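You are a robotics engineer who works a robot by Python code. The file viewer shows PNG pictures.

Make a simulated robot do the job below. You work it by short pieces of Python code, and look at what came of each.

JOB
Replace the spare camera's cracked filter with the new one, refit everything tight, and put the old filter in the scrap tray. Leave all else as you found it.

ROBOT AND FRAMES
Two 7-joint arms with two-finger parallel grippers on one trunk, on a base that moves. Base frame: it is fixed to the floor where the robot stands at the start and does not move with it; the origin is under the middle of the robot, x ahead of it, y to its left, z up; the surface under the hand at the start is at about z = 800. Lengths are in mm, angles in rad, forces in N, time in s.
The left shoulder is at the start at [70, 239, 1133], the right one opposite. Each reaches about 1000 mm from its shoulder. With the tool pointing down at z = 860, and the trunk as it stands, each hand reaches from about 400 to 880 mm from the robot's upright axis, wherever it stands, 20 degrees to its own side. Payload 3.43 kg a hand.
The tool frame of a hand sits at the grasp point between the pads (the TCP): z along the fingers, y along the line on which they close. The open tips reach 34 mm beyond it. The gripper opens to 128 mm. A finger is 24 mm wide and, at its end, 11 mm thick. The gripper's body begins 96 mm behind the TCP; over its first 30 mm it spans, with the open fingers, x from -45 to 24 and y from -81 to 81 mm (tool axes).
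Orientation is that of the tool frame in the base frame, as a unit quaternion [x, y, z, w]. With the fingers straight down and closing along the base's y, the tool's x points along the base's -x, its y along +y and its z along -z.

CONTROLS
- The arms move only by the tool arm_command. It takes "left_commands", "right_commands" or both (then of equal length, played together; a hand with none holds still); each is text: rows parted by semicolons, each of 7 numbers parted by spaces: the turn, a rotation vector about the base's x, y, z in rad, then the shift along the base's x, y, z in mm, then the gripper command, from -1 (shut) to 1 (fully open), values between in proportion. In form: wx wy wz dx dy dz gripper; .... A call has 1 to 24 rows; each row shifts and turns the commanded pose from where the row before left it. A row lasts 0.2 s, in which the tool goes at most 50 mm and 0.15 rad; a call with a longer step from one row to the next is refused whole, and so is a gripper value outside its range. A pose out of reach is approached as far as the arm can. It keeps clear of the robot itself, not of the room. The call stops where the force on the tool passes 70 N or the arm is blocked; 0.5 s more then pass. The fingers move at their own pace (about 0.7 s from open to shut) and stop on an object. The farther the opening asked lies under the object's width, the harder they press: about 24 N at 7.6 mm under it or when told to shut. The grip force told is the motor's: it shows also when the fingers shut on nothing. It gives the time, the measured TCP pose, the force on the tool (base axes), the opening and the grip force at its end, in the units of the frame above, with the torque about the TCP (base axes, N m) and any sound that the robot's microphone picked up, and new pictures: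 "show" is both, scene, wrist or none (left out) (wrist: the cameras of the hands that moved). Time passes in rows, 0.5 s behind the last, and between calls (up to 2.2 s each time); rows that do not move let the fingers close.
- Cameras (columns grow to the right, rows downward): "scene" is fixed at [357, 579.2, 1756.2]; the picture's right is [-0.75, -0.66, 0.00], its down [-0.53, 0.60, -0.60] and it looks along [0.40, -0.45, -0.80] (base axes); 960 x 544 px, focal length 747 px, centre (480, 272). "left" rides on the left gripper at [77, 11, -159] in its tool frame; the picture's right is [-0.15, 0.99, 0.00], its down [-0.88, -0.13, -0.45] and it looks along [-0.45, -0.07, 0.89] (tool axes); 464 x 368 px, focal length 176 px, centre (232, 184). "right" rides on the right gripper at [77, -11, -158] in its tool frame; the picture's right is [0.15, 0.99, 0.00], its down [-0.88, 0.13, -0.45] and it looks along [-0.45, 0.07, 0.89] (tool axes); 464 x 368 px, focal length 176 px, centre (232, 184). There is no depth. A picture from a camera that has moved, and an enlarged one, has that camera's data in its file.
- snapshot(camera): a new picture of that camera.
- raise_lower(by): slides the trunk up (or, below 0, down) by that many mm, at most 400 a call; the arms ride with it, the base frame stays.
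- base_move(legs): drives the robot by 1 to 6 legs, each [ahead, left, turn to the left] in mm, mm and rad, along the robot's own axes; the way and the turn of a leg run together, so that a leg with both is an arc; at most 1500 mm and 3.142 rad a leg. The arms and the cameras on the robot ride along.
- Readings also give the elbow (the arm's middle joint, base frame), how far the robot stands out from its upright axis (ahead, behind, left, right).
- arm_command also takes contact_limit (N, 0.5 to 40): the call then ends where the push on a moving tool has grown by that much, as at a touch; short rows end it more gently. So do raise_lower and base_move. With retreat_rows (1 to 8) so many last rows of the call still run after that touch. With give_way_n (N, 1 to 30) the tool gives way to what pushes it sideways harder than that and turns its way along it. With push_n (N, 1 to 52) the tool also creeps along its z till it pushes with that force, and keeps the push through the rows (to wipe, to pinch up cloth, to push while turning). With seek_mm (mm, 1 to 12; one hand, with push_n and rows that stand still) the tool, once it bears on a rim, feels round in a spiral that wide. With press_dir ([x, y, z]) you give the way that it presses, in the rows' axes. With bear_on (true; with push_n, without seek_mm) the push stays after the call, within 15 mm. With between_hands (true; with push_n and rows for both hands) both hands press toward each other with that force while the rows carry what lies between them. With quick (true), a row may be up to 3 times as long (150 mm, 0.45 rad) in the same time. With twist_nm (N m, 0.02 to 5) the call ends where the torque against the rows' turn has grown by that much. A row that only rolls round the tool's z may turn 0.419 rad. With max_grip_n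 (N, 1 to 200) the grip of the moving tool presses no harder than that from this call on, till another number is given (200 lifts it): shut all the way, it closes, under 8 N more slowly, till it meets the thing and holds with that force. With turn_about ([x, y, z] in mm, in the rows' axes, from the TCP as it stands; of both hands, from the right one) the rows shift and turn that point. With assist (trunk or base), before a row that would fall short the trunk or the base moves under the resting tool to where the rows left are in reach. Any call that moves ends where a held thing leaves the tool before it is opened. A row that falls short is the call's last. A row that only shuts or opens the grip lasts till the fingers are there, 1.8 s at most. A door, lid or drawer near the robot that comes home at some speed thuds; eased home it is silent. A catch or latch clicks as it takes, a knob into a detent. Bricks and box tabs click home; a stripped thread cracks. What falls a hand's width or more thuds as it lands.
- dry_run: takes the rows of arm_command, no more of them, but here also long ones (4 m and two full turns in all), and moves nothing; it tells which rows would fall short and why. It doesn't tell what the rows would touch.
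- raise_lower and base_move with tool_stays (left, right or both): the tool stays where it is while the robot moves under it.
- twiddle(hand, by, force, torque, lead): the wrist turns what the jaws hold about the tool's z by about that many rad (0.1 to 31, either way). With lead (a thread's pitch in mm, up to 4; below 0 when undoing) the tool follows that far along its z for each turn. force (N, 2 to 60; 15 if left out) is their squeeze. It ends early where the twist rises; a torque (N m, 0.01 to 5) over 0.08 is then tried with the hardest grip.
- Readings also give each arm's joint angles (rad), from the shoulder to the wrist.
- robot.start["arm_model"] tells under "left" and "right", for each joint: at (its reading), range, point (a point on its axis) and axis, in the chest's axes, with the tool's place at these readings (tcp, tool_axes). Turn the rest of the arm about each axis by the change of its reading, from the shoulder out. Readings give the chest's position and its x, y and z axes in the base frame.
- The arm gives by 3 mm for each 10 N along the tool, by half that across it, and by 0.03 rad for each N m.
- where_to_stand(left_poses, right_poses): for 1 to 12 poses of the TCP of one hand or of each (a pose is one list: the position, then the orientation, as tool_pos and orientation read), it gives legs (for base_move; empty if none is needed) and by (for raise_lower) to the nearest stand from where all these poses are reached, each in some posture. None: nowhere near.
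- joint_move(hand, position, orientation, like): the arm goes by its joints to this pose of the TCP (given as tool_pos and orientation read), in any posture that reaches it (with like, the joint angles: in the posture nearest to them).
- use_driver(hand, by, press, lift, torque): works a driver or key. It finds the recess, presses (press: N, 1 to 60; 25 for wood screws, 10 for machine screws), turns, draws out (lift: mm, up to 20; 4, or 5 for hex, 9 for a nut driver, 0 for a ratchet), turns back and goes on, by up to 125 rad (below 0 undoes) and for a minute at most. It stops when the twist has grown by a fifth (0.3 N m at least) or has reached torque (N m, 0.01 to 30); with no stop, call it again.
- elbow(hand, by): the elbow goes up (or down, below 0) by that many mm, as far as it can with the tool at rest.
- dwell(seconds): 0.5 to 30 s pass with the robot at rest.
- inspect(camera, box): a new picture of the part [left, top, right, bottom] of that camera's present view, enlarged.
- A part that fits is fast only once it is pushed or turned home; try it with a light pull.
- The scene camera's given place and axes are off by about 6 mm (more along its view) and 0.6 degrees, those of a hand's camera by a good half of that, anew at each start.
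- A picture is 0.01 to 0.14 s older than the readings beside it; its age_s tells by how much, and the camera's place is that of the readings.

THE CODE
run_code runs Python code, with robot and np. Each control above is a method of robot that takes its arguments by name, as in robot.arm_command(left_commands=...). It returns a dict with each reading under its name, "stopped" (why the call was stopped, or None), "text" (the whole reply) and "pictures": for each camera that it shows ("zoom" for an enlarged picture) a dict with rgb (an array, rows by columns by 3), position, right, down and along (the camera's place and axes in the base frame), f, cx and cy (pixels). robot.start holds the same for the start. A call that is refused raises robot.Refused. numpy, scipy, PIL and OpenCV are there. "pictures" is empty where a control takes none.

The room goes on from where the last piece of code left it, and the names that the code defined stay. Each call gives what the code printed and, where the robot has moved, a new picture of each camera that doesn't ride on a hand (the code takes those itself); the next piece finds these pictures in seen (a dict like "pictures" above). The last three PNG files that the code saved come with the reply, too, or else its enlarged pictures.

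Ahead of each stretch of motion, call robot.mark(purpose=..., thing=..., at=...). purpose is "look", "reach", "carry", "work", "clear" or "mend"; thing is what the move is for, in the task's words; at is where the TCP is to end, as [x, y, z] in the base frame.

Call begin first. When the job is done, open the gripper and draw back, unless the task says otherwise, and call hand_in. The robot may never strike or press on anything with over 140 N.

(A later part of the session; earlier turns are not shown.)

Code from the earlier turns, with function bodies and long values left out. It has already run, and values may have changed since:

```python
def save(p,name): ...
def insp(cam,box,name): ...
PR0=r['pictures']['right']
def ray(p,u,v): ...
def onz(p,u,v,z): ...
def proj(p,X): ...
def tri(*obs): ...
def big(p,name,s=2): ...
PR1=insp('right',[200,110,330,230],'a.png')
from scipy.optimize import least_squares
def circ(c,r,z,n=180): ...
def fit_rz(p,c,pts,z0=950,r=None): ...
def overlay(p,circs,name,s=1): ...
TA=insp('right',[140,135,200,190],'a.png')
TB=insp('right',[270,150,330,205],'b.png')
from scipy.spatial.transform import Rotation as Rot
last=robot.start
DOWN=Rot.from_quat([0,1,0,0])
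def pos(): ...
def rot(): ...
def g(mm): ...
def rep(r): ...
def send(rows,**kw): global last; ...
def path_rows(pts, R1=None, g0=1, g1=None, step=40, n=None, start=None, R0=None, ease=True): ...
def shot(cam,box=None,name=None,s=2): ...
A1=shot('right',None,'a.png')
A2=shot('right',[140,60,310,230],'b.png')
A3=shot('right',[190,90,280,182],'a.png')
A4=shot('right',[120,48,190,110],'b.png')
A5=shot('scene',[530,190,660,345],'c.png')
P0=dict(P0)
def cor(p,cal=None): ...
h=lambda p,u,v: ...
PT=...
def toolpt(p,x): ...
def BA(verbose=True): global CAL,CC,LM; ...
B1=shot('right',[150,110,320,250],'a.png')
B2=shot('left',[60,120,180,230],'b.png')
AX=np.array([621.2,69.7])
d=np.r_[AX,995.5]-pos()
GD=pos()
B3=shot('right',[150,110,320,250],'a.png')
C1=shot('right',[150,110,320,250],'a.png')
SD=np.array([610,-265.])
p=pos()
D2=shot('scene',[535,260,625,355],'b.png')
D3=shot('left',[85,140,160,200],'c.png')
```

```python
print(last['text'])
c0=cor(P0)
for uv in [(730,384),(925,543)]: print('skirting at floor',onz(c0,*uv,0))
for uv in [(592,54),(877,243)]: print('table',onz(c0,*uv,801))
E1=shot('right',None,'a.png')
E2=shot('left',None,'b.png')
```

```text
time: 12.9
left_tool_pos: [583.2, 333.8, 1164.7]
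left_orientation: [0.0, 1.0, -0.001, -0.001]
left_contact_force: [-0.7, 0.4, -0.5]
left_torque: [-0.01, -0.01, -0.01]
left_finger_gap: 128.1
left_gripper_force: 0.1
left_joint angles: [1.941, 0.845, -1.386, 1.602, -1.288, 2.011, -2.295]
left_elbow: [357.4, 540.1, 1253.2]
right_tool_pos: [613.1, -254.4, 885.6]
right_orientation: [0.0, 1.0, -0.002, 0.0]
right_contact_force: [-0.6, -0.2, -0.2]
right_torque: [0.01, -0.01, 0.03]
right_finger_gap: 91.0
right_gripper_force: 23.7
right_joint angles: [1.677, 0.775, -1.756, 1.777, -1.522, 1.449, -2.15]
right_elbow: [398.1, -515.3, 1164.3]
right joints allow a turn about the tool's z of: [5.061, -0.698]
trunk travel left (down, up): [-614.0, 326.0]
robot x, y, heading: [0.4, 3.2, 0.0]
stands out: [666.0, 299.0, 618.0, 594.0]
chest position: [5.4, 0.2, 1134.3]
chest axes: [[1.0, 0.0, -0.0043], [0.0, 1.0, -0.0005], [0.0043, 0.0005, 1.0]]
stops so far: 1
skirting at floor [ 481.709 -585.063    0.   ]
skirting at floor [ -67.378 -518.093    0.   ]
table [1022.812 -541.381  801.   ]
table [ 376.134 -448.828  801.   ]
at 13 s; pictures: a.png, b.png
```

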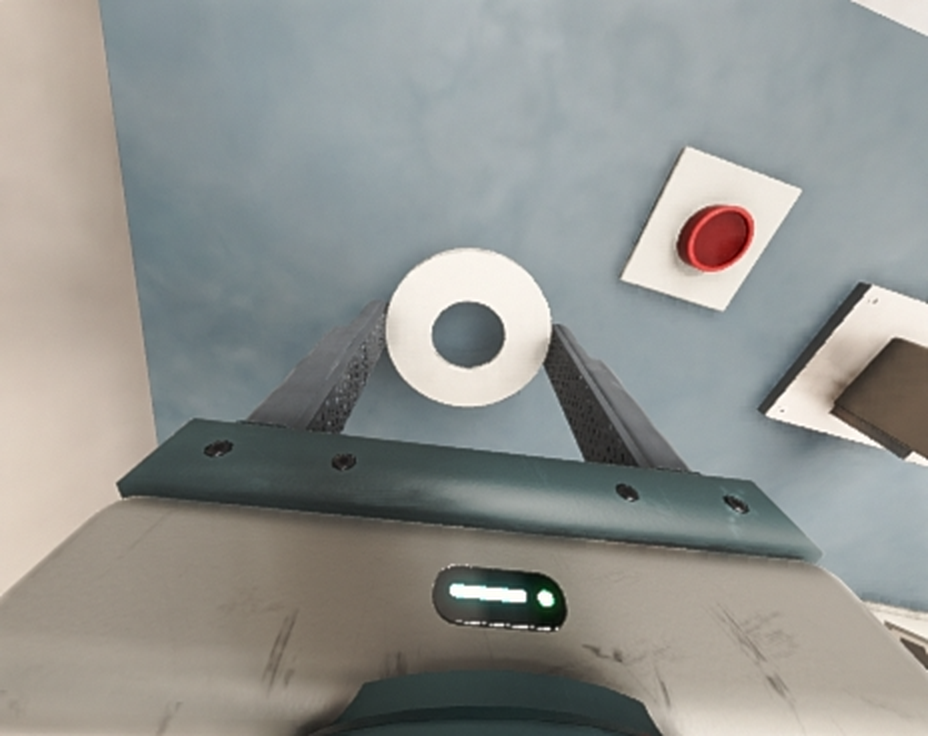

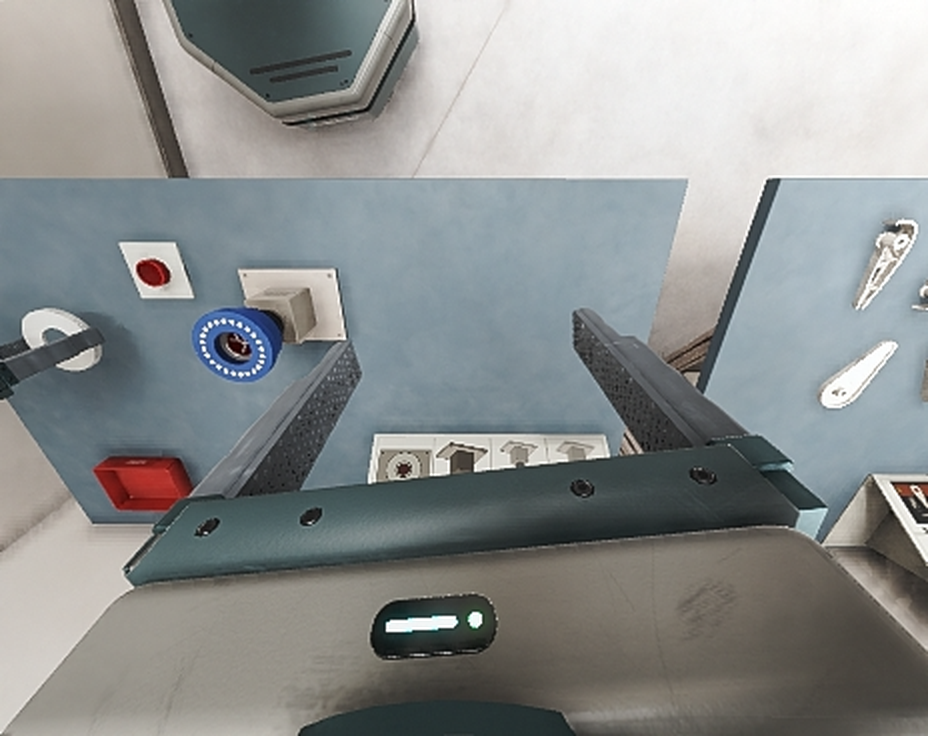

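```python
def rep(r):
    print('t',r['time'],'pos',r['right_tool_pos'],'rot',(Rot.from_quat(r['right_orientation'])*DOWN.inv()).as_rotvec().round(4),'F',r['right_contact_force'],'T',r['right_torque'],'gap',r['right_finger_gap'],'gf',r['right_gripper_force'],'elb',r['right_elbow'],'out',r['stands out'][3])
    known=('time','left_','right_','trunk travel','robot x','stands out','chest','stops so far')
    ex=[l for l in r['text'].split('\n') if not l.startswith(known) or ('mean' in l and not l.startswith('left_'))]
    if ex: print('   ',' | '.join(ex))
def go(rows,**kw):
    r=send(rows,**kw)
    if r['stopped']: raise RuntimeError(r['stopped'])
    return r
SD=np.array([680,-215.])
robot.mark(purpose='carry',thing="the white diffuser, to a free place on the table",at=[*SD,836])
go(path_rows([[672,-220,872],[*SD,843]],None,g0=-1,step=25))
send([[0,0,0,0,0,-1.2,-1]]*10,contact_limit=3)
D1=shot('right',[150,110,320,250],'a.png')
```

```text
t 15.0 pos [678.5, -214.8, 843.0] rot [-0.004 -0.002  0.   ] F [0.3, -1.1, -0.2] T [0.01, 0.0, 0.04] gap 91.0 gf 24.3 elb [441.9, -455.3, 1133.8] out 534.0
    right joints allow a turn about the tool's z of: [5.236, -0.698]
t 17.3 pos [679.6, -214.4, 835.5] rot [-0.002 -0.002  0.   ] F [0.1, -1.3, 0.2] T [0.03, -0.03, -0.02] gap 91.0 gf 24.2 elb [441.3, -454.4, 1133.4] out 533.0
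    right joints allow a turn about the tool's z of: [5.236, -0.698] | stopped in row 9 (right hand): the force on the tool changed by as much as was asked; the commanded pose now lies on the row's line, as far along as the tool got
at 17 s; pictures: scene, a.png
```

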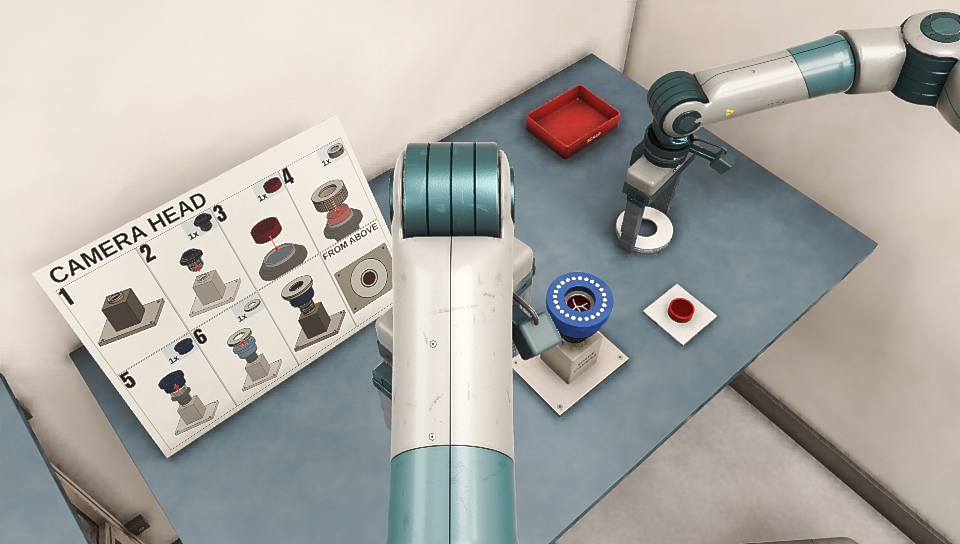

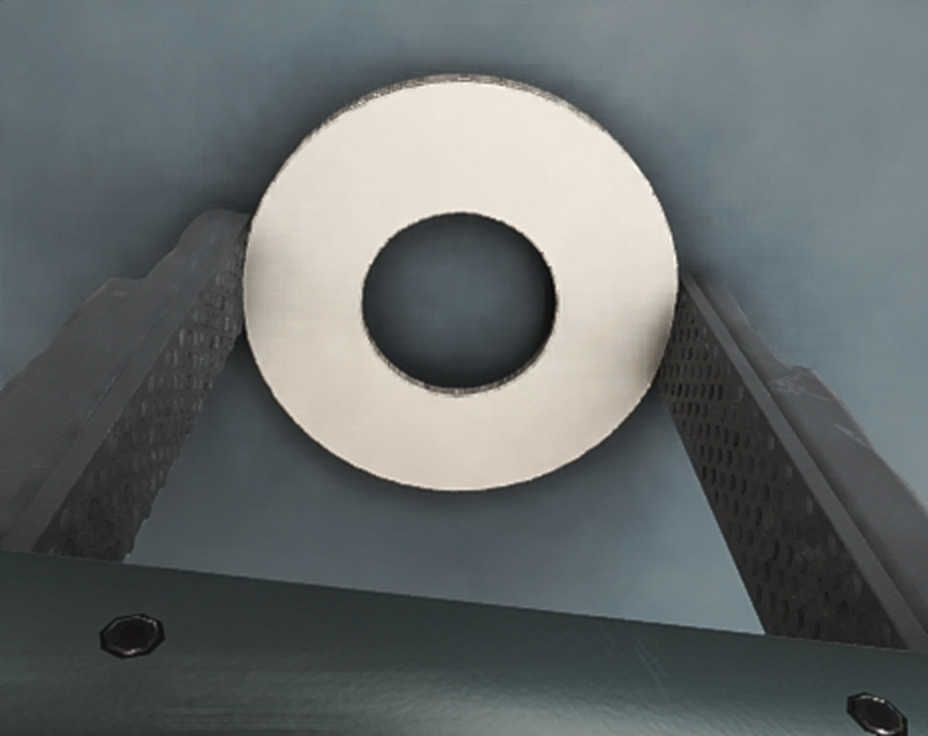

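```python
PD=pos(); print(PD,GD)
c=cor(D2); cl=cor(D3)
print('top',fit_rz(c,AX,[(470,68),(670,228),(490,382),(288,215)]))
print('topL',fit_rz(cl,AX,[(141/2,350/2),(320/2,192/2),(636/2,470/2),(455/2,627/2)]))
print('hole',fit_rz(c,AX,[(478,148),(571,222),(484,295),(390,215)]))
print('flange bottom',fit_rz(c,AX,[(490,408)],r=42.7))
print('blue bottom',fit_rz(c,AX,[(470,447),(580,408),(362,411)],z0=930))
print('ring hole',fit_rz(c,AX,[(470,196),(541,255),(405,243)],z0=950))
overlay(c,[(AX,42.7,965.5),(AX,42.7,955.5),(AX,35.5,927)],'a.png')
```

```text
[ 679.6 -214.4  835.5] [621.5  70.2 995.5]
top (array([965.6,  42.9]), array([ 0.1, -0.4, -0. ,  0.3]))
topL (array([965.7,  42.8]), array([-0.1, -0.3,  0.2,  0.1]))
hole (array([965.8,  20.2]), array([-0.1,  0.1, -0.1,  0.1]))
flange bottom (array([954.8,  30. ]), array([0.]))
blue bottom (array([926.2,  35.2]), array([-0.2, -0.1,  0.2]))
ring hole (array([953.3,  15.5]), array([ 0.1, -0.4,  0.3]))
at 17 s; pictures: a.png
```

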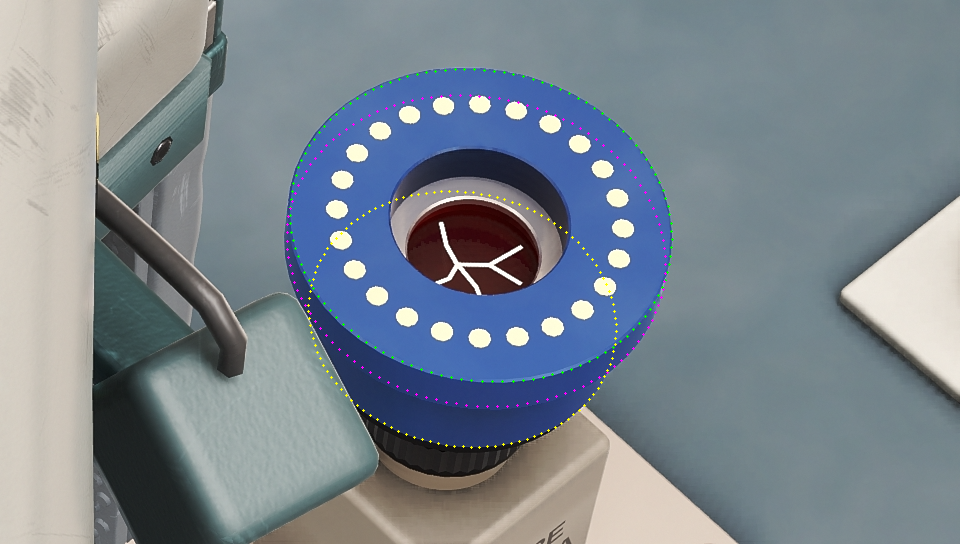

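```python
robot.mark(purpose='clear',thing="the white diffuser",at=list(pos()))
go([[0,0,0,0,0,0,g(106)]])
D4=shot('right',[150,110,320,250])
robot.mark(purpose='reach',thing="the spare camera's blue ring light",at=[*AX,981])
p=pos()
go(path_rows([[p[0],p[1],900],[650,-90,1035],[*AX,1040],[*AX,981]],Rot.from_rotvec([0.002,0.002,0])*rot(),g0=g(106),g1=g(104),step=42))
E1=shot('right',[150,110,320,250],'a.png')
overlay(cor(E1),[(AX,42.85,965.7),(AX,20.2,965.7)],'a.png',2)
big(D4,'b.png')
```

```text
t 17.9 pos [679.2, -214.0, 835.4] rot [-0.002  0.     0.   ] F [0.0, 0.1, 0.4] T [-0.02, -0.02, 0.0] gap 105.9 gf 0.0 elb [443.1, -455.0, 1134.9] out 533.0
    right_mean force: [0.11, 0.28, -0.12] | right joints allow a turn about the tool's z of: [5.236, -0.698]
t 21.8 pos [621.3, 68.2, 979.2] rot [0.004 0.004 0.   ] F [-0.4, 0.1, -0.3] T [0.0, -0.03, -0.01] gap 103.1 gf 0.0 elb [489.5, -248.0, 1216.1] out 313.0
    right joints allow a turn about the tool's z of: [5.236, -1.047]
at 22 s; pictures: scene, a.png, b.png
```

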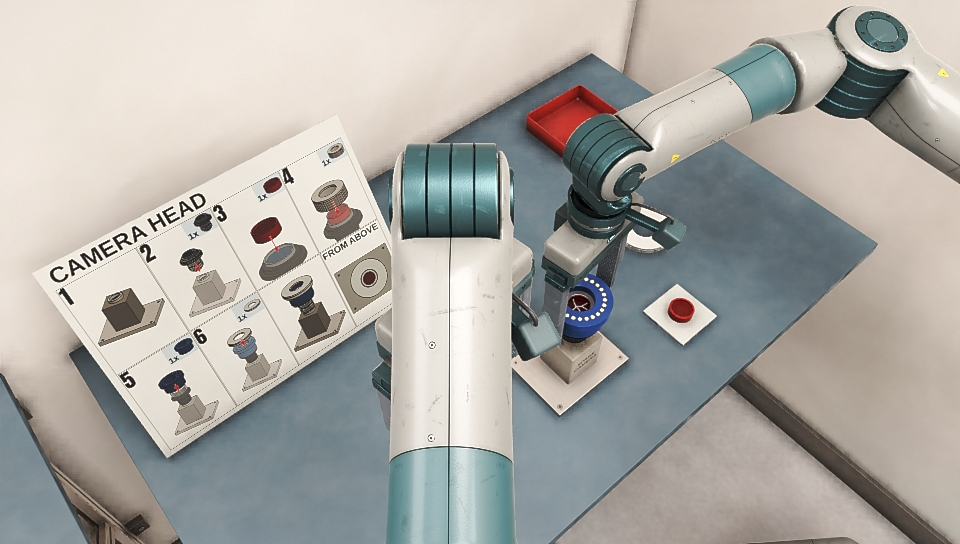

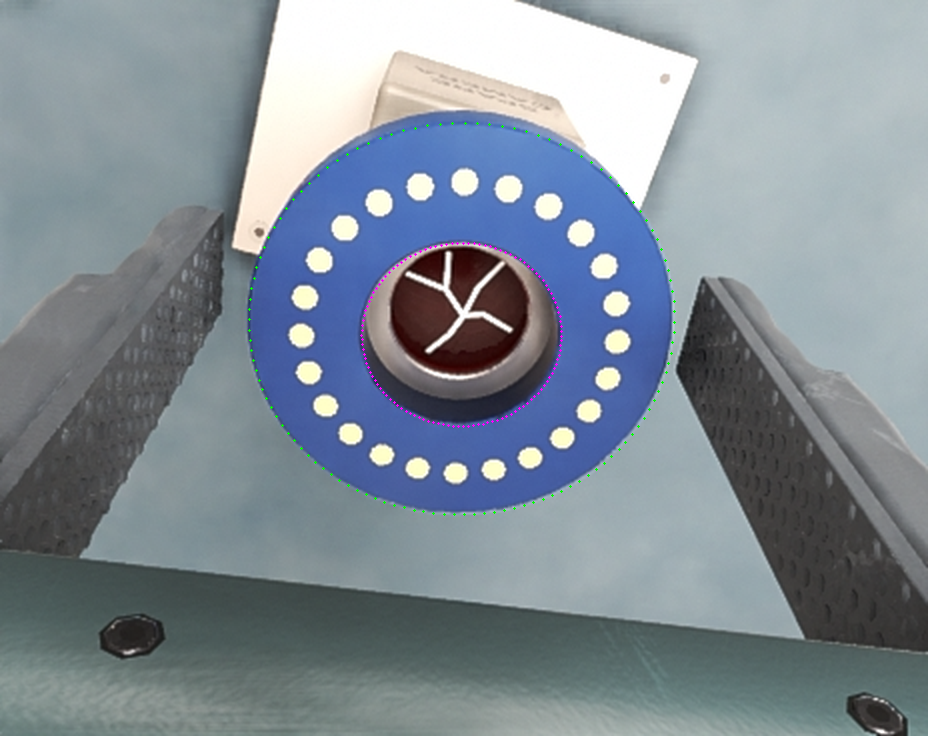

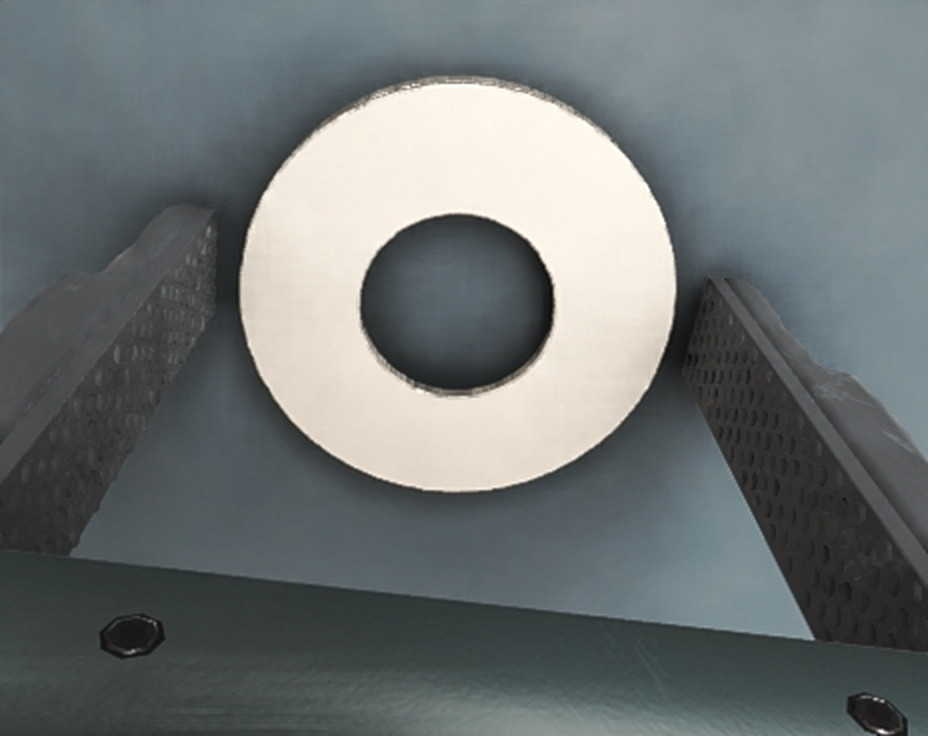

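```python
robot.mark(purpose='reach',thing="the spare camera's blue ring light",at=[*AX,979.5])
go([[-0.003,-0.003,0,-0.2,1.2,0.3,g(98)],[0,0,0,0,0,0,-1],[0,0,0,0,0,0,-1]])
GL=pos(); GLq=rot()
E2=shot('right',[150,110,320,250])
robot.mark(purpose='work',thing="the spare camera's blue ring light",at=[*AX,991.5])
send([[0,0,0,0,0,1.5,-1]]*8,contact_limit=20)
E3=shot('right',[150,110,320,250],'a.png')
E4=shot('scene',[520,240,640,350],'b.png')
```

```text
t 22.7 pos [621.3, 68.5, 979.5] rot [0.    0.004 0.   ] F [-1.5, -0.6, 0.3] T [0.02, -0.01, 0.04] gap 84.7 gf 23.9 elb [490.5, -246.8, 1220.7] out 313.0
    right_mean force: [-1.49, -0.68, -0.2] | right joints allow a turn about the tool's z of: [5.236, -1.047]
t 24.9 pos [620.6, 70.7, 993.0] rot [0.    0.004 0.   ] F [-0.1, 0.6, -2.1] T [-0.01, 0.01, -0.04] gap 84.4 gf 23.2 elb [487.7, -244.8, 1225.7] out 312.0
    right joints allow a turn about the tool's z of: [5.411, -1.047] | heard: pop
at 25 s; pictures: scene, a.png, b.png
```

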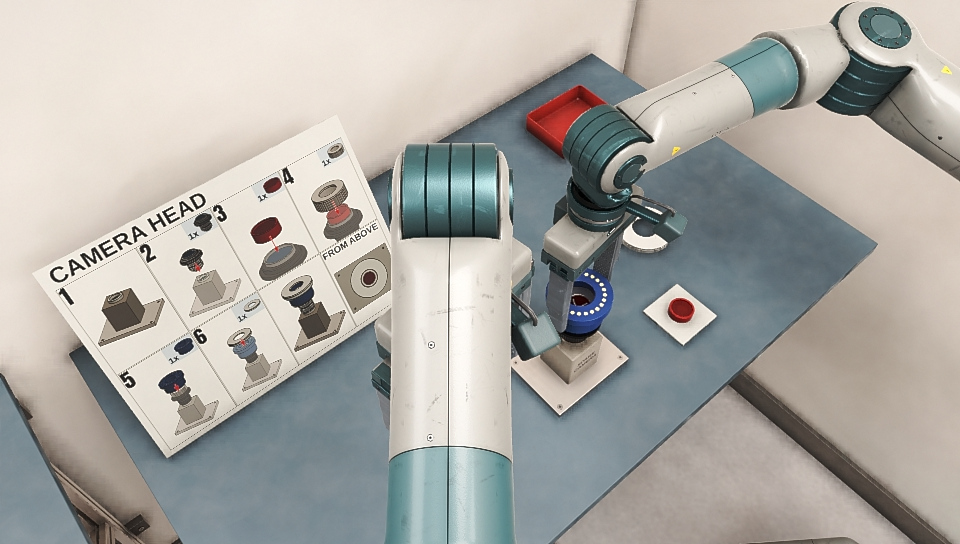

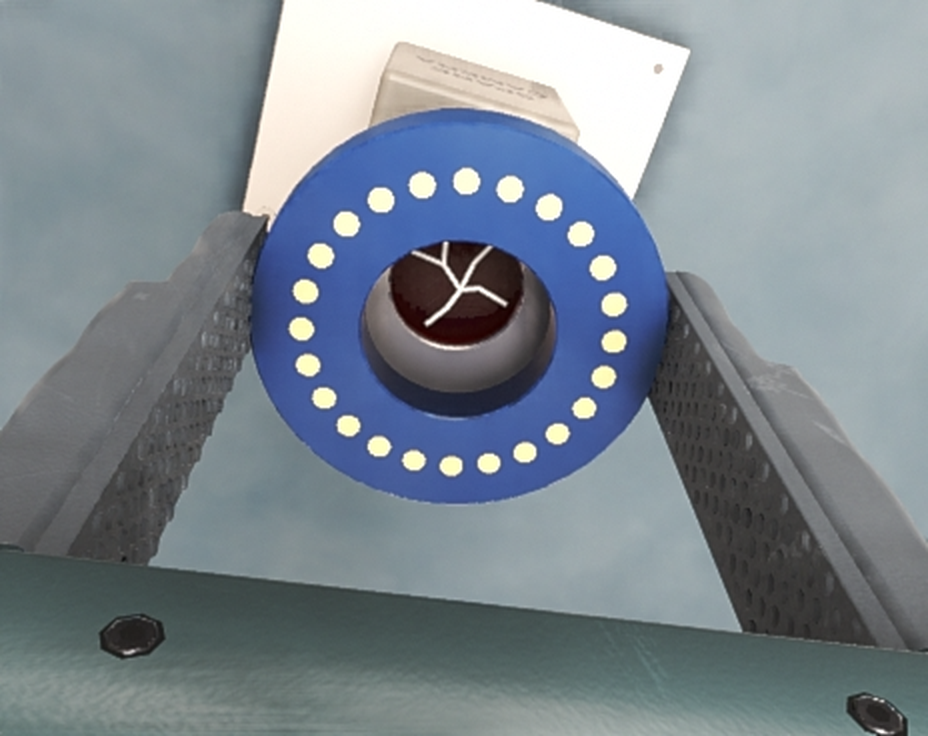

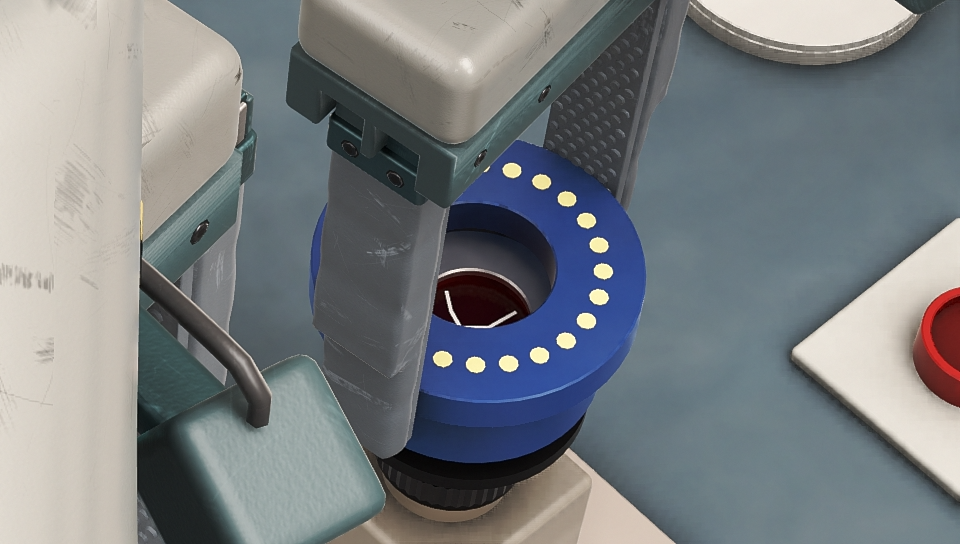

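```python
from scipy import ndimage as ndi
def leds(p):
    im=p['rgb'].astype(float); m=(im[...,0]>170)&(im[...,1]>170)
    lab,n=ndi.label(m); out=[]
    for i in range(1,n+1):
        mm=lab==i; a=mm.sum()
        if 15<a<700:
            ring=ndi.binary_dilation(mm,iterations=3)&~ndi.binary_dilation(mm,iterations=2)
            col=im[ring]
            if ((col[:,2]-col[:,0])>25).mean()>0.95:
                y,x=ndi.center_of_mass(mm); out.append((x+0.5,y+0.5))
    return np.array(out)
def ledpose(p,z0,r=None,c0=None):
    c=cor(p); uv=leds(p); Q=np.array([onz(c,u,v,z0) for u,v in uv]); cen=Q.mean(0) if c0 is None else np.r_[c0,z0]
    ang=np.arctan2(Q[:,1]-cen[1],Q[:,0]-cen[0]); N=23
    best=max((abs(np.exp(1j*n*ang).mean()),n) for n in range(18,28)); N=best[1]
    ph=np.angle(np.exp(1j*N*ang).mean())/N; k=np.round((ang-ph)*N/2/np.pi)
    def f(x):
        rr=x[6] if r is None else r; a=x[5]+k*2*np.pi/N
        X=Rot.from_rotvec([x[3],x[4],0]).apply(np.c_[rr*np.cos(a),rr*np.sin(a),0*a])+[x[0],x[1],z0 if r is None else x[2]]
        return (proj(c,X)-uv).ravel()
    s=least_squares(f,[*cen,0,0,ph,31]); print('n',len(uv),N,'pose',s.x.round(3),'rms',np.sqrt(np.mean(s.fun**2)).round(2),'rel tcp',(s.x[:3]-p['tcp']).round(2))
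    return s.x
x=ledpose(E1,965.9); RL=x[6]
ledpose(E2,965.9,RL); ledpose(E3,976,RL); ledpose(D2,965.9); ledpose(D3,965.9)
```

```text
n 24 24 pose [ 621.188   69.39  9022.399    0.003   -0.003    0.117   31.946] rms 0.06 rel tcp [  -0.11    1.19 8043.2 ]
n 24 24 pose [620.876  70.229 966.613   0.001   0.004   0.118  31.   ] rms 0.07 rel tcp [ -0.42   1.73 -12.89]
n 24 24 pose [622.343  70.109 976.173   0.002   0.031   0.098  31.   ] rms 0.07 rel tcp [  1.74  -0.59 -16.83]
n 24 24 pose [ 621.523   69.581 6721.5     -0.004    0.001    0.116   32.013] rms 0.05 rel tcp [   8.42  323.98 5835.9 ]
n 24 24 pose [ 621.724   69.013 4419.452   -0.003   -0.       0.115   32.035] rms 0.07 rel tcp [   8.62  323.41 3533.85]
at 25 s; pictures: none, as the robot has not moved
```

```python
RL=32.0
SL=np.array([778,-145.])
robot.mark(purpose='carry',thing="the blue ring light, to a free place on the table",at=[*SL,858])
go([[0,0,0,0,0,3,-1],[0,0,0,0,0,4,-1]]+[[0,0,0,0,0,5,-1]]*4,contact_limit=10)
F0=shot('right',[150,110,320,250]); x=ledpose(F0,1000,RL)
p=pos()
go(path_rows([[p[0]+5,p[1]-5,1042],[760,-120,1010],[*SL,920],[*SL,867]],Rot.from_rotvec([-x[3],-x[4],0])*rot(),g0=-1,step=42))
send([[0,0,0,0,0,-1.3,-1]]*12,contact_limit=4)
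F1=shot('right',[150,110,320,250],'a.png'); xl=ledpose(F1,841,RL)
F2=shot('scene',[540,270,620,355],'b.png')
F3=shot('left',[90,140,160,195],'c.png')
```

```text
t 26.6 pos [620.8, 70.8, 1019.4] rot [-0.002  0.004  0.   ] F [0.4, 0.2, -0.6] T [0.03, -0.03, 0.0] gap 84.4 gf 23.2 elb [487.6, -243.4, 1241.3] out 311.0
    right joints allow a turn about the tool's z of: [5.411, -1.047]
n 24 24 pose [ 622.705   68.862 1005.757   -0.001    0.03     0.098   31.   ] rms 0.07 rel tcp [  1.9   -1.94 -13.64]
t 29.8 pos [778.9, -145.7, 867.3] rot [-0.006 -0.026  0.002] F [0.1, -0.3, -1.5] T [-0.03, -0.02, -0.01] gap 84.4 gf 23.2 elb [488.5, -336.8, 1135.9] out 414.0
    right joints allow a turn about the tool's z of: [5.411, -0.524]
t 32.4 pos [778.3, -146.2, 853.3] rot [-0.004 -0.028  0.002] F [-0.8, -1.0, 1.8] T [0.01, 0.01, 0.01] gap 84.4 gf 23.3 elb [487.4, -333.7, 1131.2] out 412.0
    right joints allow a turn about the tool's z of: [5.411, -0.524]
n 24 24 pose [ 780.689 -146.444  838.654   -0.005    0.002    0.1     31.   ] rms 0.06 rel tcp [  2.39  -0.24 -14.65]
at 32 s; pictures: scene, a.png, b.png, c.png
```

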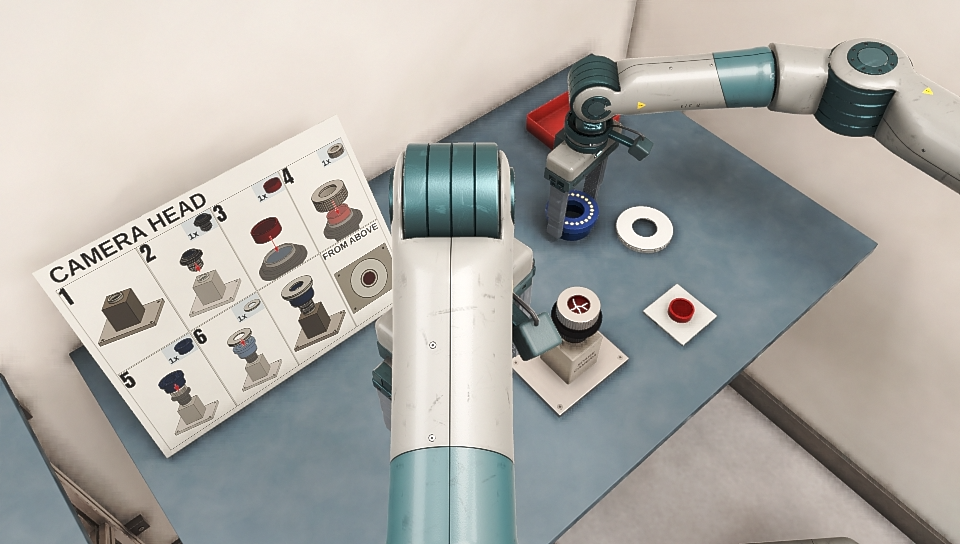

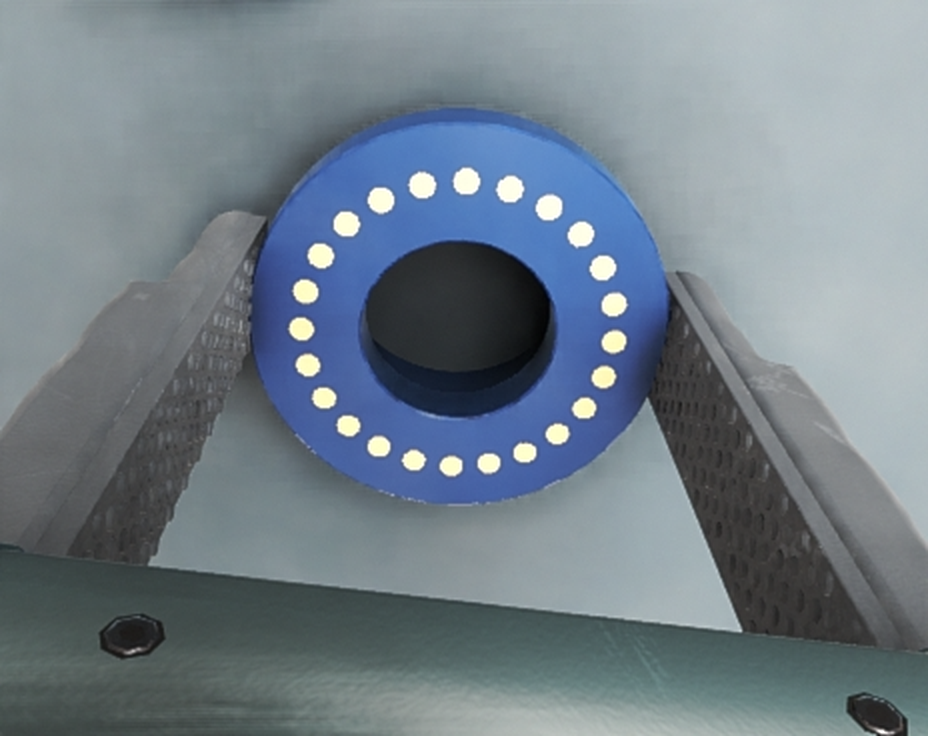

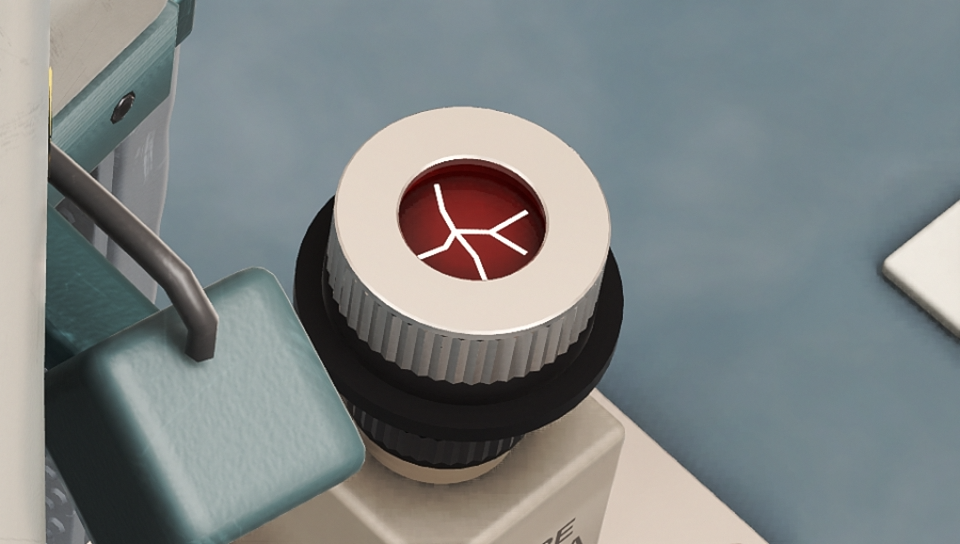

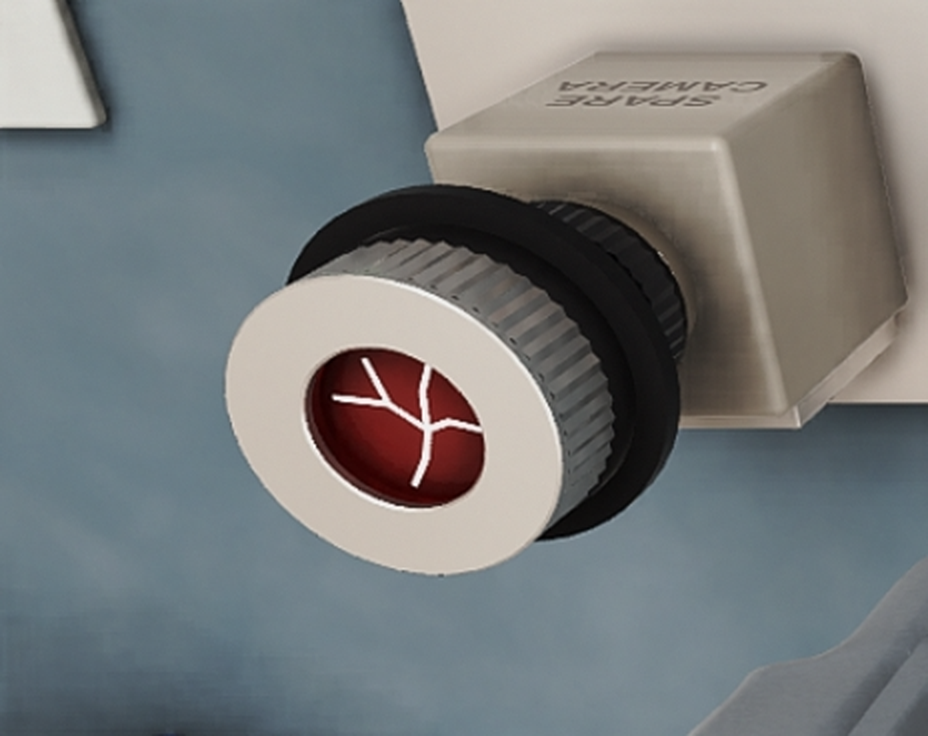

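```python
c=cor(F2); cl=cor(F3)
print('top',fit_rz(c,AX,[(465,107),(610,225),(485,338),(334,215)]))
print('topL',fit_rz(cl,AX,[(225/2,380/2),(340/2,273/2),(563/2,470/2),(445/2,575/2)]))
print('ring bottom',fit_rz(c,AX,[(478,383)],r=28.3))
print('flange top',fit_rz(c,AX,[(478,424),(623,297),(294,290)],z0=927))
def campose_tool(p):
    M=np.c_[p['right'],p['down'],p['along']]; R=Rot.from_quat(p['q']).as_matrix()
    return R.T@(p['position']-p['tcp']),Rot.from_matrix(R.T@M).as_rotvec()
for n,p in dict(PR0=PR0,A1=A1,A3=A3,B1=B1,B3=B3,C1=C1,D1=D1,D4=D4,E1=E1,E2=E2,E3=E3,F0=F0,F1=F1).items(): print(n,*campose_tool(p))
im=np.clip((F2['rgb']/255.)**0.45*255,0,255).astype('uint8'); q=dict(c); q['rgb']=im
overlay(q,[(AX,28,953.3),(AX,28.3,936),(AX,35.2,927.5)],'a.png')
```

```text
top (array([952.3,  28.2]), array([ 0.3, -0.4,  0.2,  0. ]))
topL (array([953.2,  28.1]), array([-0.1, -0. , -0. ,  0.1]))
ring bottom (array([935.5,  30. ]), array([0.]))
flange top (array([928.5,  33.9]), array([-0.2, -0.4,  0.6]))
PR0 [  75.7  -10.9 -156.1] [-0.388 -0.336  1.395]
A1 [  78.197  -11.256 -159.544] [-0.389 -0.338  1.396]
A3 [  78.197  -11.256 -159.544] [-0.389 -0.338  1.396]
B1 [  77.788  -10.9   -156.056] [-0.392 -0.337  1.396]
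B3 [  76.747  -11.7   -159.063] [-0.389 -0.335  1.396]
C1 [  76.274  -12.853 -157.9  ] [-0.392 -0.337  1.392]
D1 [  77.485  -11.815 -157.332] [-0.389 -0.333  1.395]
D4 [  77.7    -11.715 -157.377] [-0.389 -0.334  1.394]
E1 [  78.832   -9.568 -157.925] [-0.388 -0.338  1.397]
E2 [  79.035   -8.9   -158.685] [-0.388 -0.337  1.395]
E3 [  77.226  -11.6   -156.392] [-0.391 -0.336  1.396]
F0 [  77.44   -12.92  -159.766] [-0.391 -0.337  1.395]
F1 [  76.701  -10.874 -158.967] [-0.387 -0.335  1.395]
at 32 s; pictures: a.png
```

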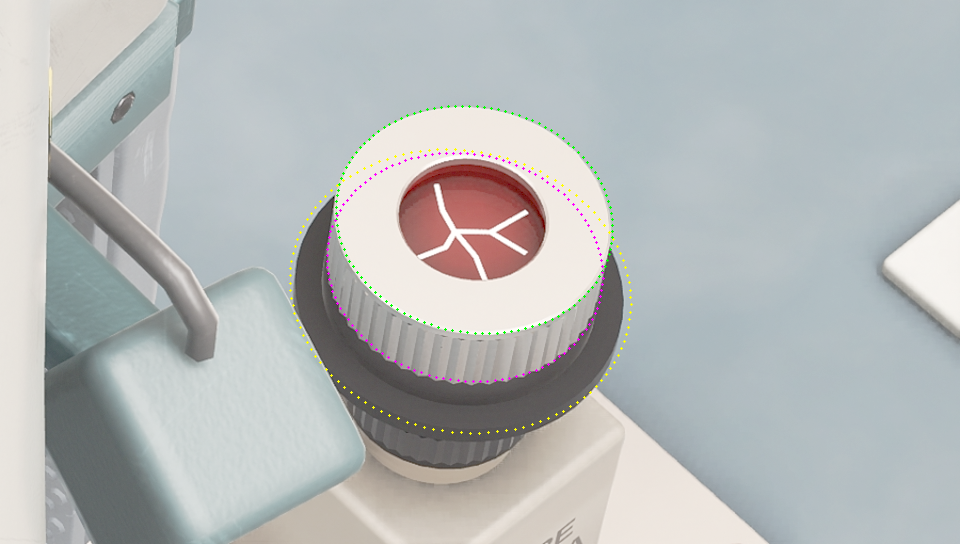

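```python
RP=[PR0,A1,B1,B3,C1,D1,D4,E1,E2,E3,F0,F1]
MT=np.mean([campose_tool(p)[0] for p in RP],axis=0); MR=Rot.from_rotvec(np.mean([campose_tool(p)[1] for p in RP],axis=0)); print(MT)
def tool_of(p):
    R=Rot.from_matrix(np.c_[p['right'],p['down'],p['along']])*MR.inv(); return np.array(p['position'])-R.apply(MT),R
def fixp(p,src=None):
    t,R=tool_of(src or p); p['tcp_read']=p.get('tcp_read',p['tcp']); p['tcp']=t; p['q']=R.as_quat()
for p in RP+[PR1,TA,TB,A2,A3,A4]: fixp(p)
fixp(A5,A3); fixp(B2,B1)
for p in RP: print(p['tcp'].round(1),p['tcp_read'],(Rot.from_quat(p['q'])*DOWN.inv()).as_rotvec().round(4))
PT['s_nl']+=[h(E1,665,78),h(E3,658.5,69),h(C1,651,63),h(B3,658.5,62)]
PT['s_fr']+=[h(E1,259,232)]
BA()
for p,z in [(E1,966),(E2,966),(E3,976),(F0,1003),(F1,839),(D2,966),(D3,966)]: ledpose(p,z,RL)
```

```text
[  77.427  -11.25  -157.926]
[ 512.8 -103.9 1120.9] [ 511.3 -104.1 1122.8] [-0.001  0.001  0.   ]
[ 618.8   70.4 1086.2] [ 619.3   70.7 1084.5] [-0.002  0.001 -0.003]
[621.8  69.3 995.3] [621.8  68.8 997. ] [ 0.002 -0.004 -0.001]
[622.   69.8 996.6] [621.5  70.2 995.5] [ 0.    -0.005 -0.   ]
[ 620.5   69.5 1007. ] [ 619.    70.8 1006.8] [ 0.001 -0.002  0.001]
[ 679.1 -214.7  834.7] [ 679.6 -214.4  835.5] [-0.001  0.001  0.001]
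[ 678.7 -214.3  834.7] [ 679.2 -214.   835.4] [-0.002  0.002  0.001]
[619.9  69.5 979.2] [621.3  68.2 979.2] [ 0.003  0.004 -0.002]
[619.7  70.7 980.2] [621.3  68.5 979.5] [-0.001  0.004  0.   ]
[620.9  70.5 991.5] [620.6  70.7 993. ] [ 0.001  0.003 -0.001]
[ 621.1   69.3 1021.4] [ 620.8   70.8 1019.4] [-0.001  0.002  0.   ]
[ 778.7 -146.   854.2] [ 778.3 -146.2  853.3] [-0.005 -0.026  0.002]
rms 0.7970813871596943 max 2.762050781564286
scene [-5.9  1.1 -0.8] [ 7.887 -7.215  2.693]
left [ 2.7 -1.9 -1. ] [-0.617 -5.227  0.406]
right [-1.1 -2.8  5.7] [-2.226  2.711  2.38 ]
s_nr [566.683  16.401 808.869] [0.302 0.313 0.619]
s_nl [584.663 137.104 808.851] [0.252 0.255 0.623]
s_fl [675.557 123.662 808.849] [0.337 0.303 0.625]
s_fr [657.572   2.957 808.857] [0.323 0.3   0.625]
p_nr [ 498.943 -143.481  804.726] [0.411 0.418 0.575]
p_nl [510.268 -65.164 804.712] [0.376 0.365 0.572]
p_fl [588.785 -76.588 804.739] [0.375 0.369 0.573]
p_fr [ 577.227 -154.93   804.76 ] [0.408 0.428 0.575]
dtop [621.356  69.852 969.868  46.235] [0.221 0.199 0.435 0.113]
dhole [621.292  69.887 970.23   21.108] [0.229 0.208 0.478 0.097]
ftop [ 543.764 -110.181  819.654   18.831] [0.361 0.367 0.635 0.103]
n 24 24 pose [621.777  69.674 964.483   0.002  -0.001   0.116  31.   ] rms 0.06 rel tcp [  1.84   0.18 -14.72]
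n 24 24 pose [621.463  70.509 965.194   0.001   0.006   0.118  31.   ] rms 0.07 rel tcp [  1.81  -0.18 -15.04]
n 24 24 pose [622.929  70.391 974.752   0.002   0.033   0.097  31.   ] rms 0.07 rel tcp [  2.02  -0.1  -16.78]
n 24 24 pose [ 623.164   69.119 1004.632   -0.001    0.032    0.097   31.   ] rms 0.07 rel tcp [  2.04  -0.14 -16.78]
n 24 24 pose [ 781.179 -146.19   837.541   -0.005    0.004    0.099   31.   ] rms 0.06 rel tcp [  2.49  -0.21 -16.65]
n 24 24 pose [620.276  71.897 969.347   0.001  -0.      0.118  31.   ] rms 0.05 rel tcp [  7.18 326.3   83.75]
n 24 24 pose [621.624  69.606 965.634  -0.001   0.      0.115  31.   ] rms 0.07 rel tcp [  8.52 324.01  80.03]
at 32 s; pictures: none, as the robot has not moved
```

```python
def shot(cam,box=None,name=None,s=2):
    r=robot.inspect(camera=cam,box=[int(round(b)) for b in box]) if box is not None else robot.snapshot(camera=cam)
    p=dict(list(r['pictures'].values())[0]); p['tcp']=pos(); p['q']=np.array(last['right_orientation']); p['cam']=cam
    if cam=='right': fixp(p)
    if name: big(p,name,1 if cam=='scene' else s)
    return p
def here(p): # best guess of the present pose from the reading and a right picture
    return (0.65*p['tcp']+0.35*pos()), Rot.from_quat([p['q'],last['right_orientation']]).mean()
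def YAW(a): return Rot.from_rotvec([0,0,a])*DOWN
WB=[150,110,320,250]
robot.mark(purpose='clear',thing="the blue ring light",at=list(pos()))
go([[0,0,0,0,0,0,g(102)]])
F4=shot('right',WB); XL=ledpose(F4,839,RL)
p,R=here(F4)
robot.mark(purpose='reach',thing="the knurled ring that holds the filter",at=[*AX,973])
rows=path_rows([[p[0],p[1],930],[700,-40,1030],[*AX,1030],[*AX,973]],YAW(-1.2),g0=g(102),g1=g(76),step=40,start=p,R0=R)
# keep the roll out of the first and last rows
n=len(rows); W=np.array([r[:3] for r in rows]).sum(0); wt=np.array([0,0.3]+[1]*(n-4)+[0.4,0]); wt=wt/wt.sum(); print(n,np.linalg.norm(W)*wt.max())
for r,w in zip(rows,wt): r[:3]=list(W*w)
go(rows)
G1=shot('right',WB,'a.png')
overlay(cor(G1),[(AX,28.1,952.5),(AX,15.5,952.5)],'b.png',2)
```

```text
t 33.0 pos [778.6, -144.0, 852.2] rot [-0.006 -0.026  0.002] F [-0.3, -0.5, 0.7] T [-0.03, 0.02, -0.03] gap 102.2 gf 0.2 elb [489.4, -334.5, 1126.5] out 411.0
    right_mean force: [-0.46, -0.19, 0.63] | right joints allow a turn about the tool's z of: [5.411, -0.524]
n 24 24 pose [ 779.722 -145.875  837.477    0.001    0.       0.1     31.   ] rms 0.08 rel tcp [  2.42  -1.44 -14.31]
14 0.11238619286288773
t 36.4 pos [621.2, 69.9, 974.3] rot [-0.002 -0.002 -1.201] F [0.6, 0.1, 0.8] T [0.01, 0.04, 0.0] gap 76.2 gf 0.1 elb [489.7, -244.6, 1229.7] out 313.0
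    right joints allow a turn about the tool's z of: [4.189, -2.269]
at 36 s; pictures: scene, a.png, b.png
```

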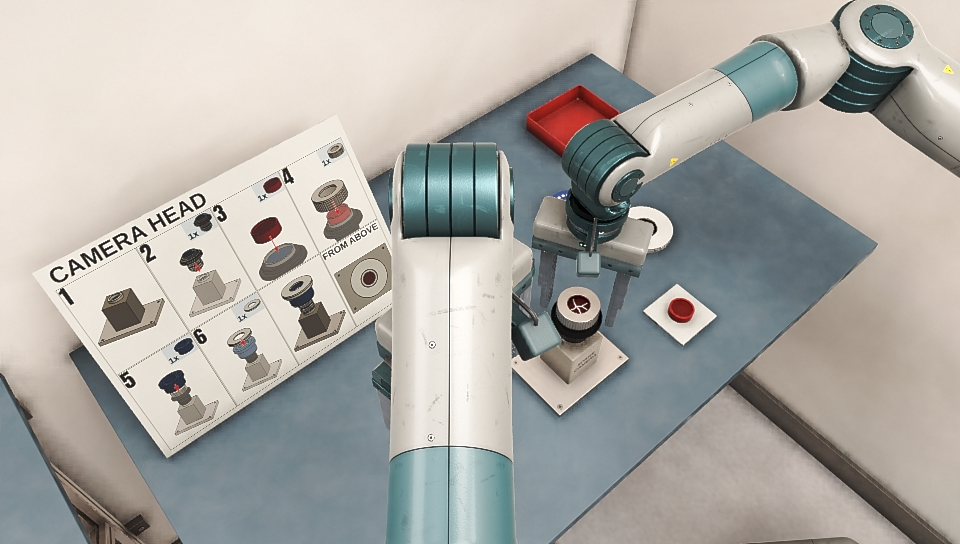

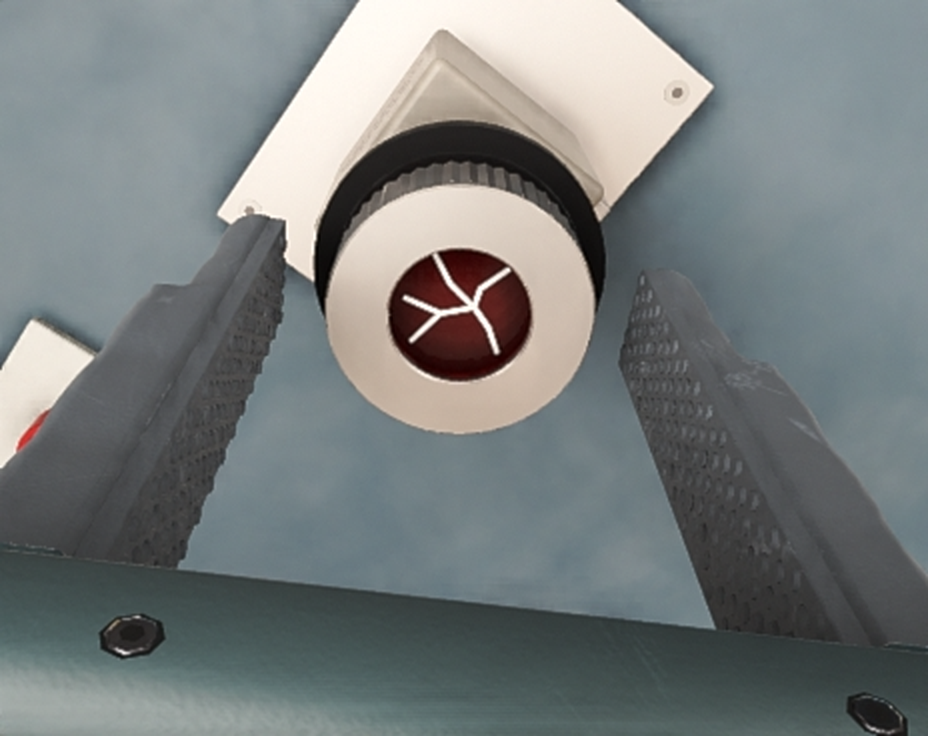

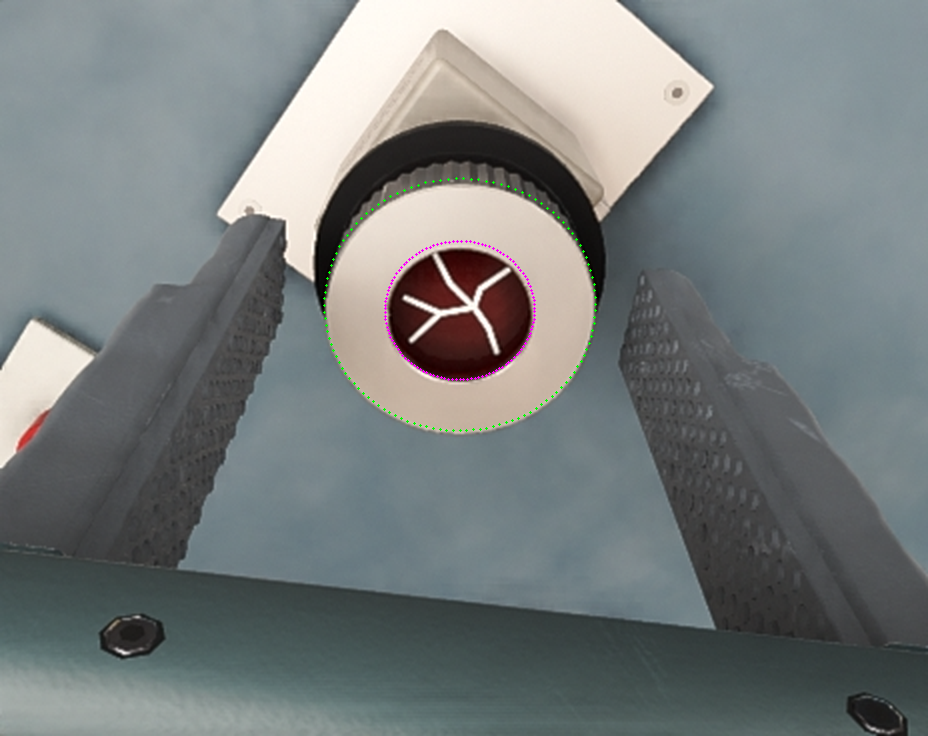

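```python
def edgefit(p,c0,r,z,w=1.5,angs=None,sign=0,chan=None,free='r',name=None):
    # fit a level circle to the strongest radial edge near a guess
    c=cor(p); im=p['rgb'].astype(float); im=im.mean(2) if chan is None else im@np.array(chan,float)
    x=np.array([c0[0],c0[1],r,z],float); angs=np.linspace(0,2*np.pi,72,endpoint=False) if angs is None else np.array(angs)
    for it in range(3):
        pts=[]
        for a in angs:
            rr=np.linspace(x[2]-w,x[2]+w,41); uv=proj(c,np.c_[x[0]+rr*np.cos(a),x[1]+rr*np.sin(a),np.full(41,x[3])])
            v=ndi.map_coordinates(im,[uv[:,1]-.5,uv[:,0]-.5],order=1); d=ndi.gaussian_filter1d(v,1.5,order=1,mode='nearest')
            d=np.abs(d) if sign==0 else d*sign; pts.append(uv[np.argmax(d)])
        def f(y):
            zz,rr=(x[3],y[2]) if free=='r' else (y[2],x[2])
            return [np.linalg.norm(onz(c,u,v,zz)[:2]-y[:2])-rr for u,v in pts]
        s=least_squares(f,[x[0],x[1],x[2] if free=='r' else x[3]],loss='cauchy',f_scale=0.15)
        x[:2]=s.x[:2]; x[2 if free=='r' else 3]=s.x[2]; w=max(0.7,w*0.6)
    rel=np.r_[x[:2],x[3]]-p['tcp']
    print('circle',x.round(2),'med res',np.median(np.abs(s.fun)).round(2),'rel',rel.round(2),'in tool',Rot.from_quat(p['q']).inv().apply(rel).round(2))
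    if name: overlay(c,[(x[:2],x[2],x[3])],name,1 if p['cam']=='scene' else 2)
    return x
print(G1['tcp'])
x=edgefit(G1,AX,28.1,952.5,sign=-1,name='a.png')
G2=shot('scene',[530,255,630,355],'b.png'); edgefit(G2,AX,28.1,952.5,sign=-1); edgefit(F3,AX,28.1,952.5,sign=-1)
G3=shot('left',[80,130,170,205],'c.png')
```

```text
[621.804  68.919 973.946]
circle [621.81  68.93  27.93 952.5 ] med res 0.08 rel [  0.     0.01 -21.45] in tool [ 0.08 -0.   21.45]
circle [621.37  69.9   28.01 952.5 ] med res 0.06 rel [  0.17  -0.   -21.8 ] in tool [-0.    0.17 21.8 ]
circle [621.41  69.93  27.93 952.5 ] med res 0.07 rel [-156.89  216.13   99.2 ] in tool [ 153.61  216.04 -104.41]
at 36 s; pictures: a.png, b.png, c.png
```

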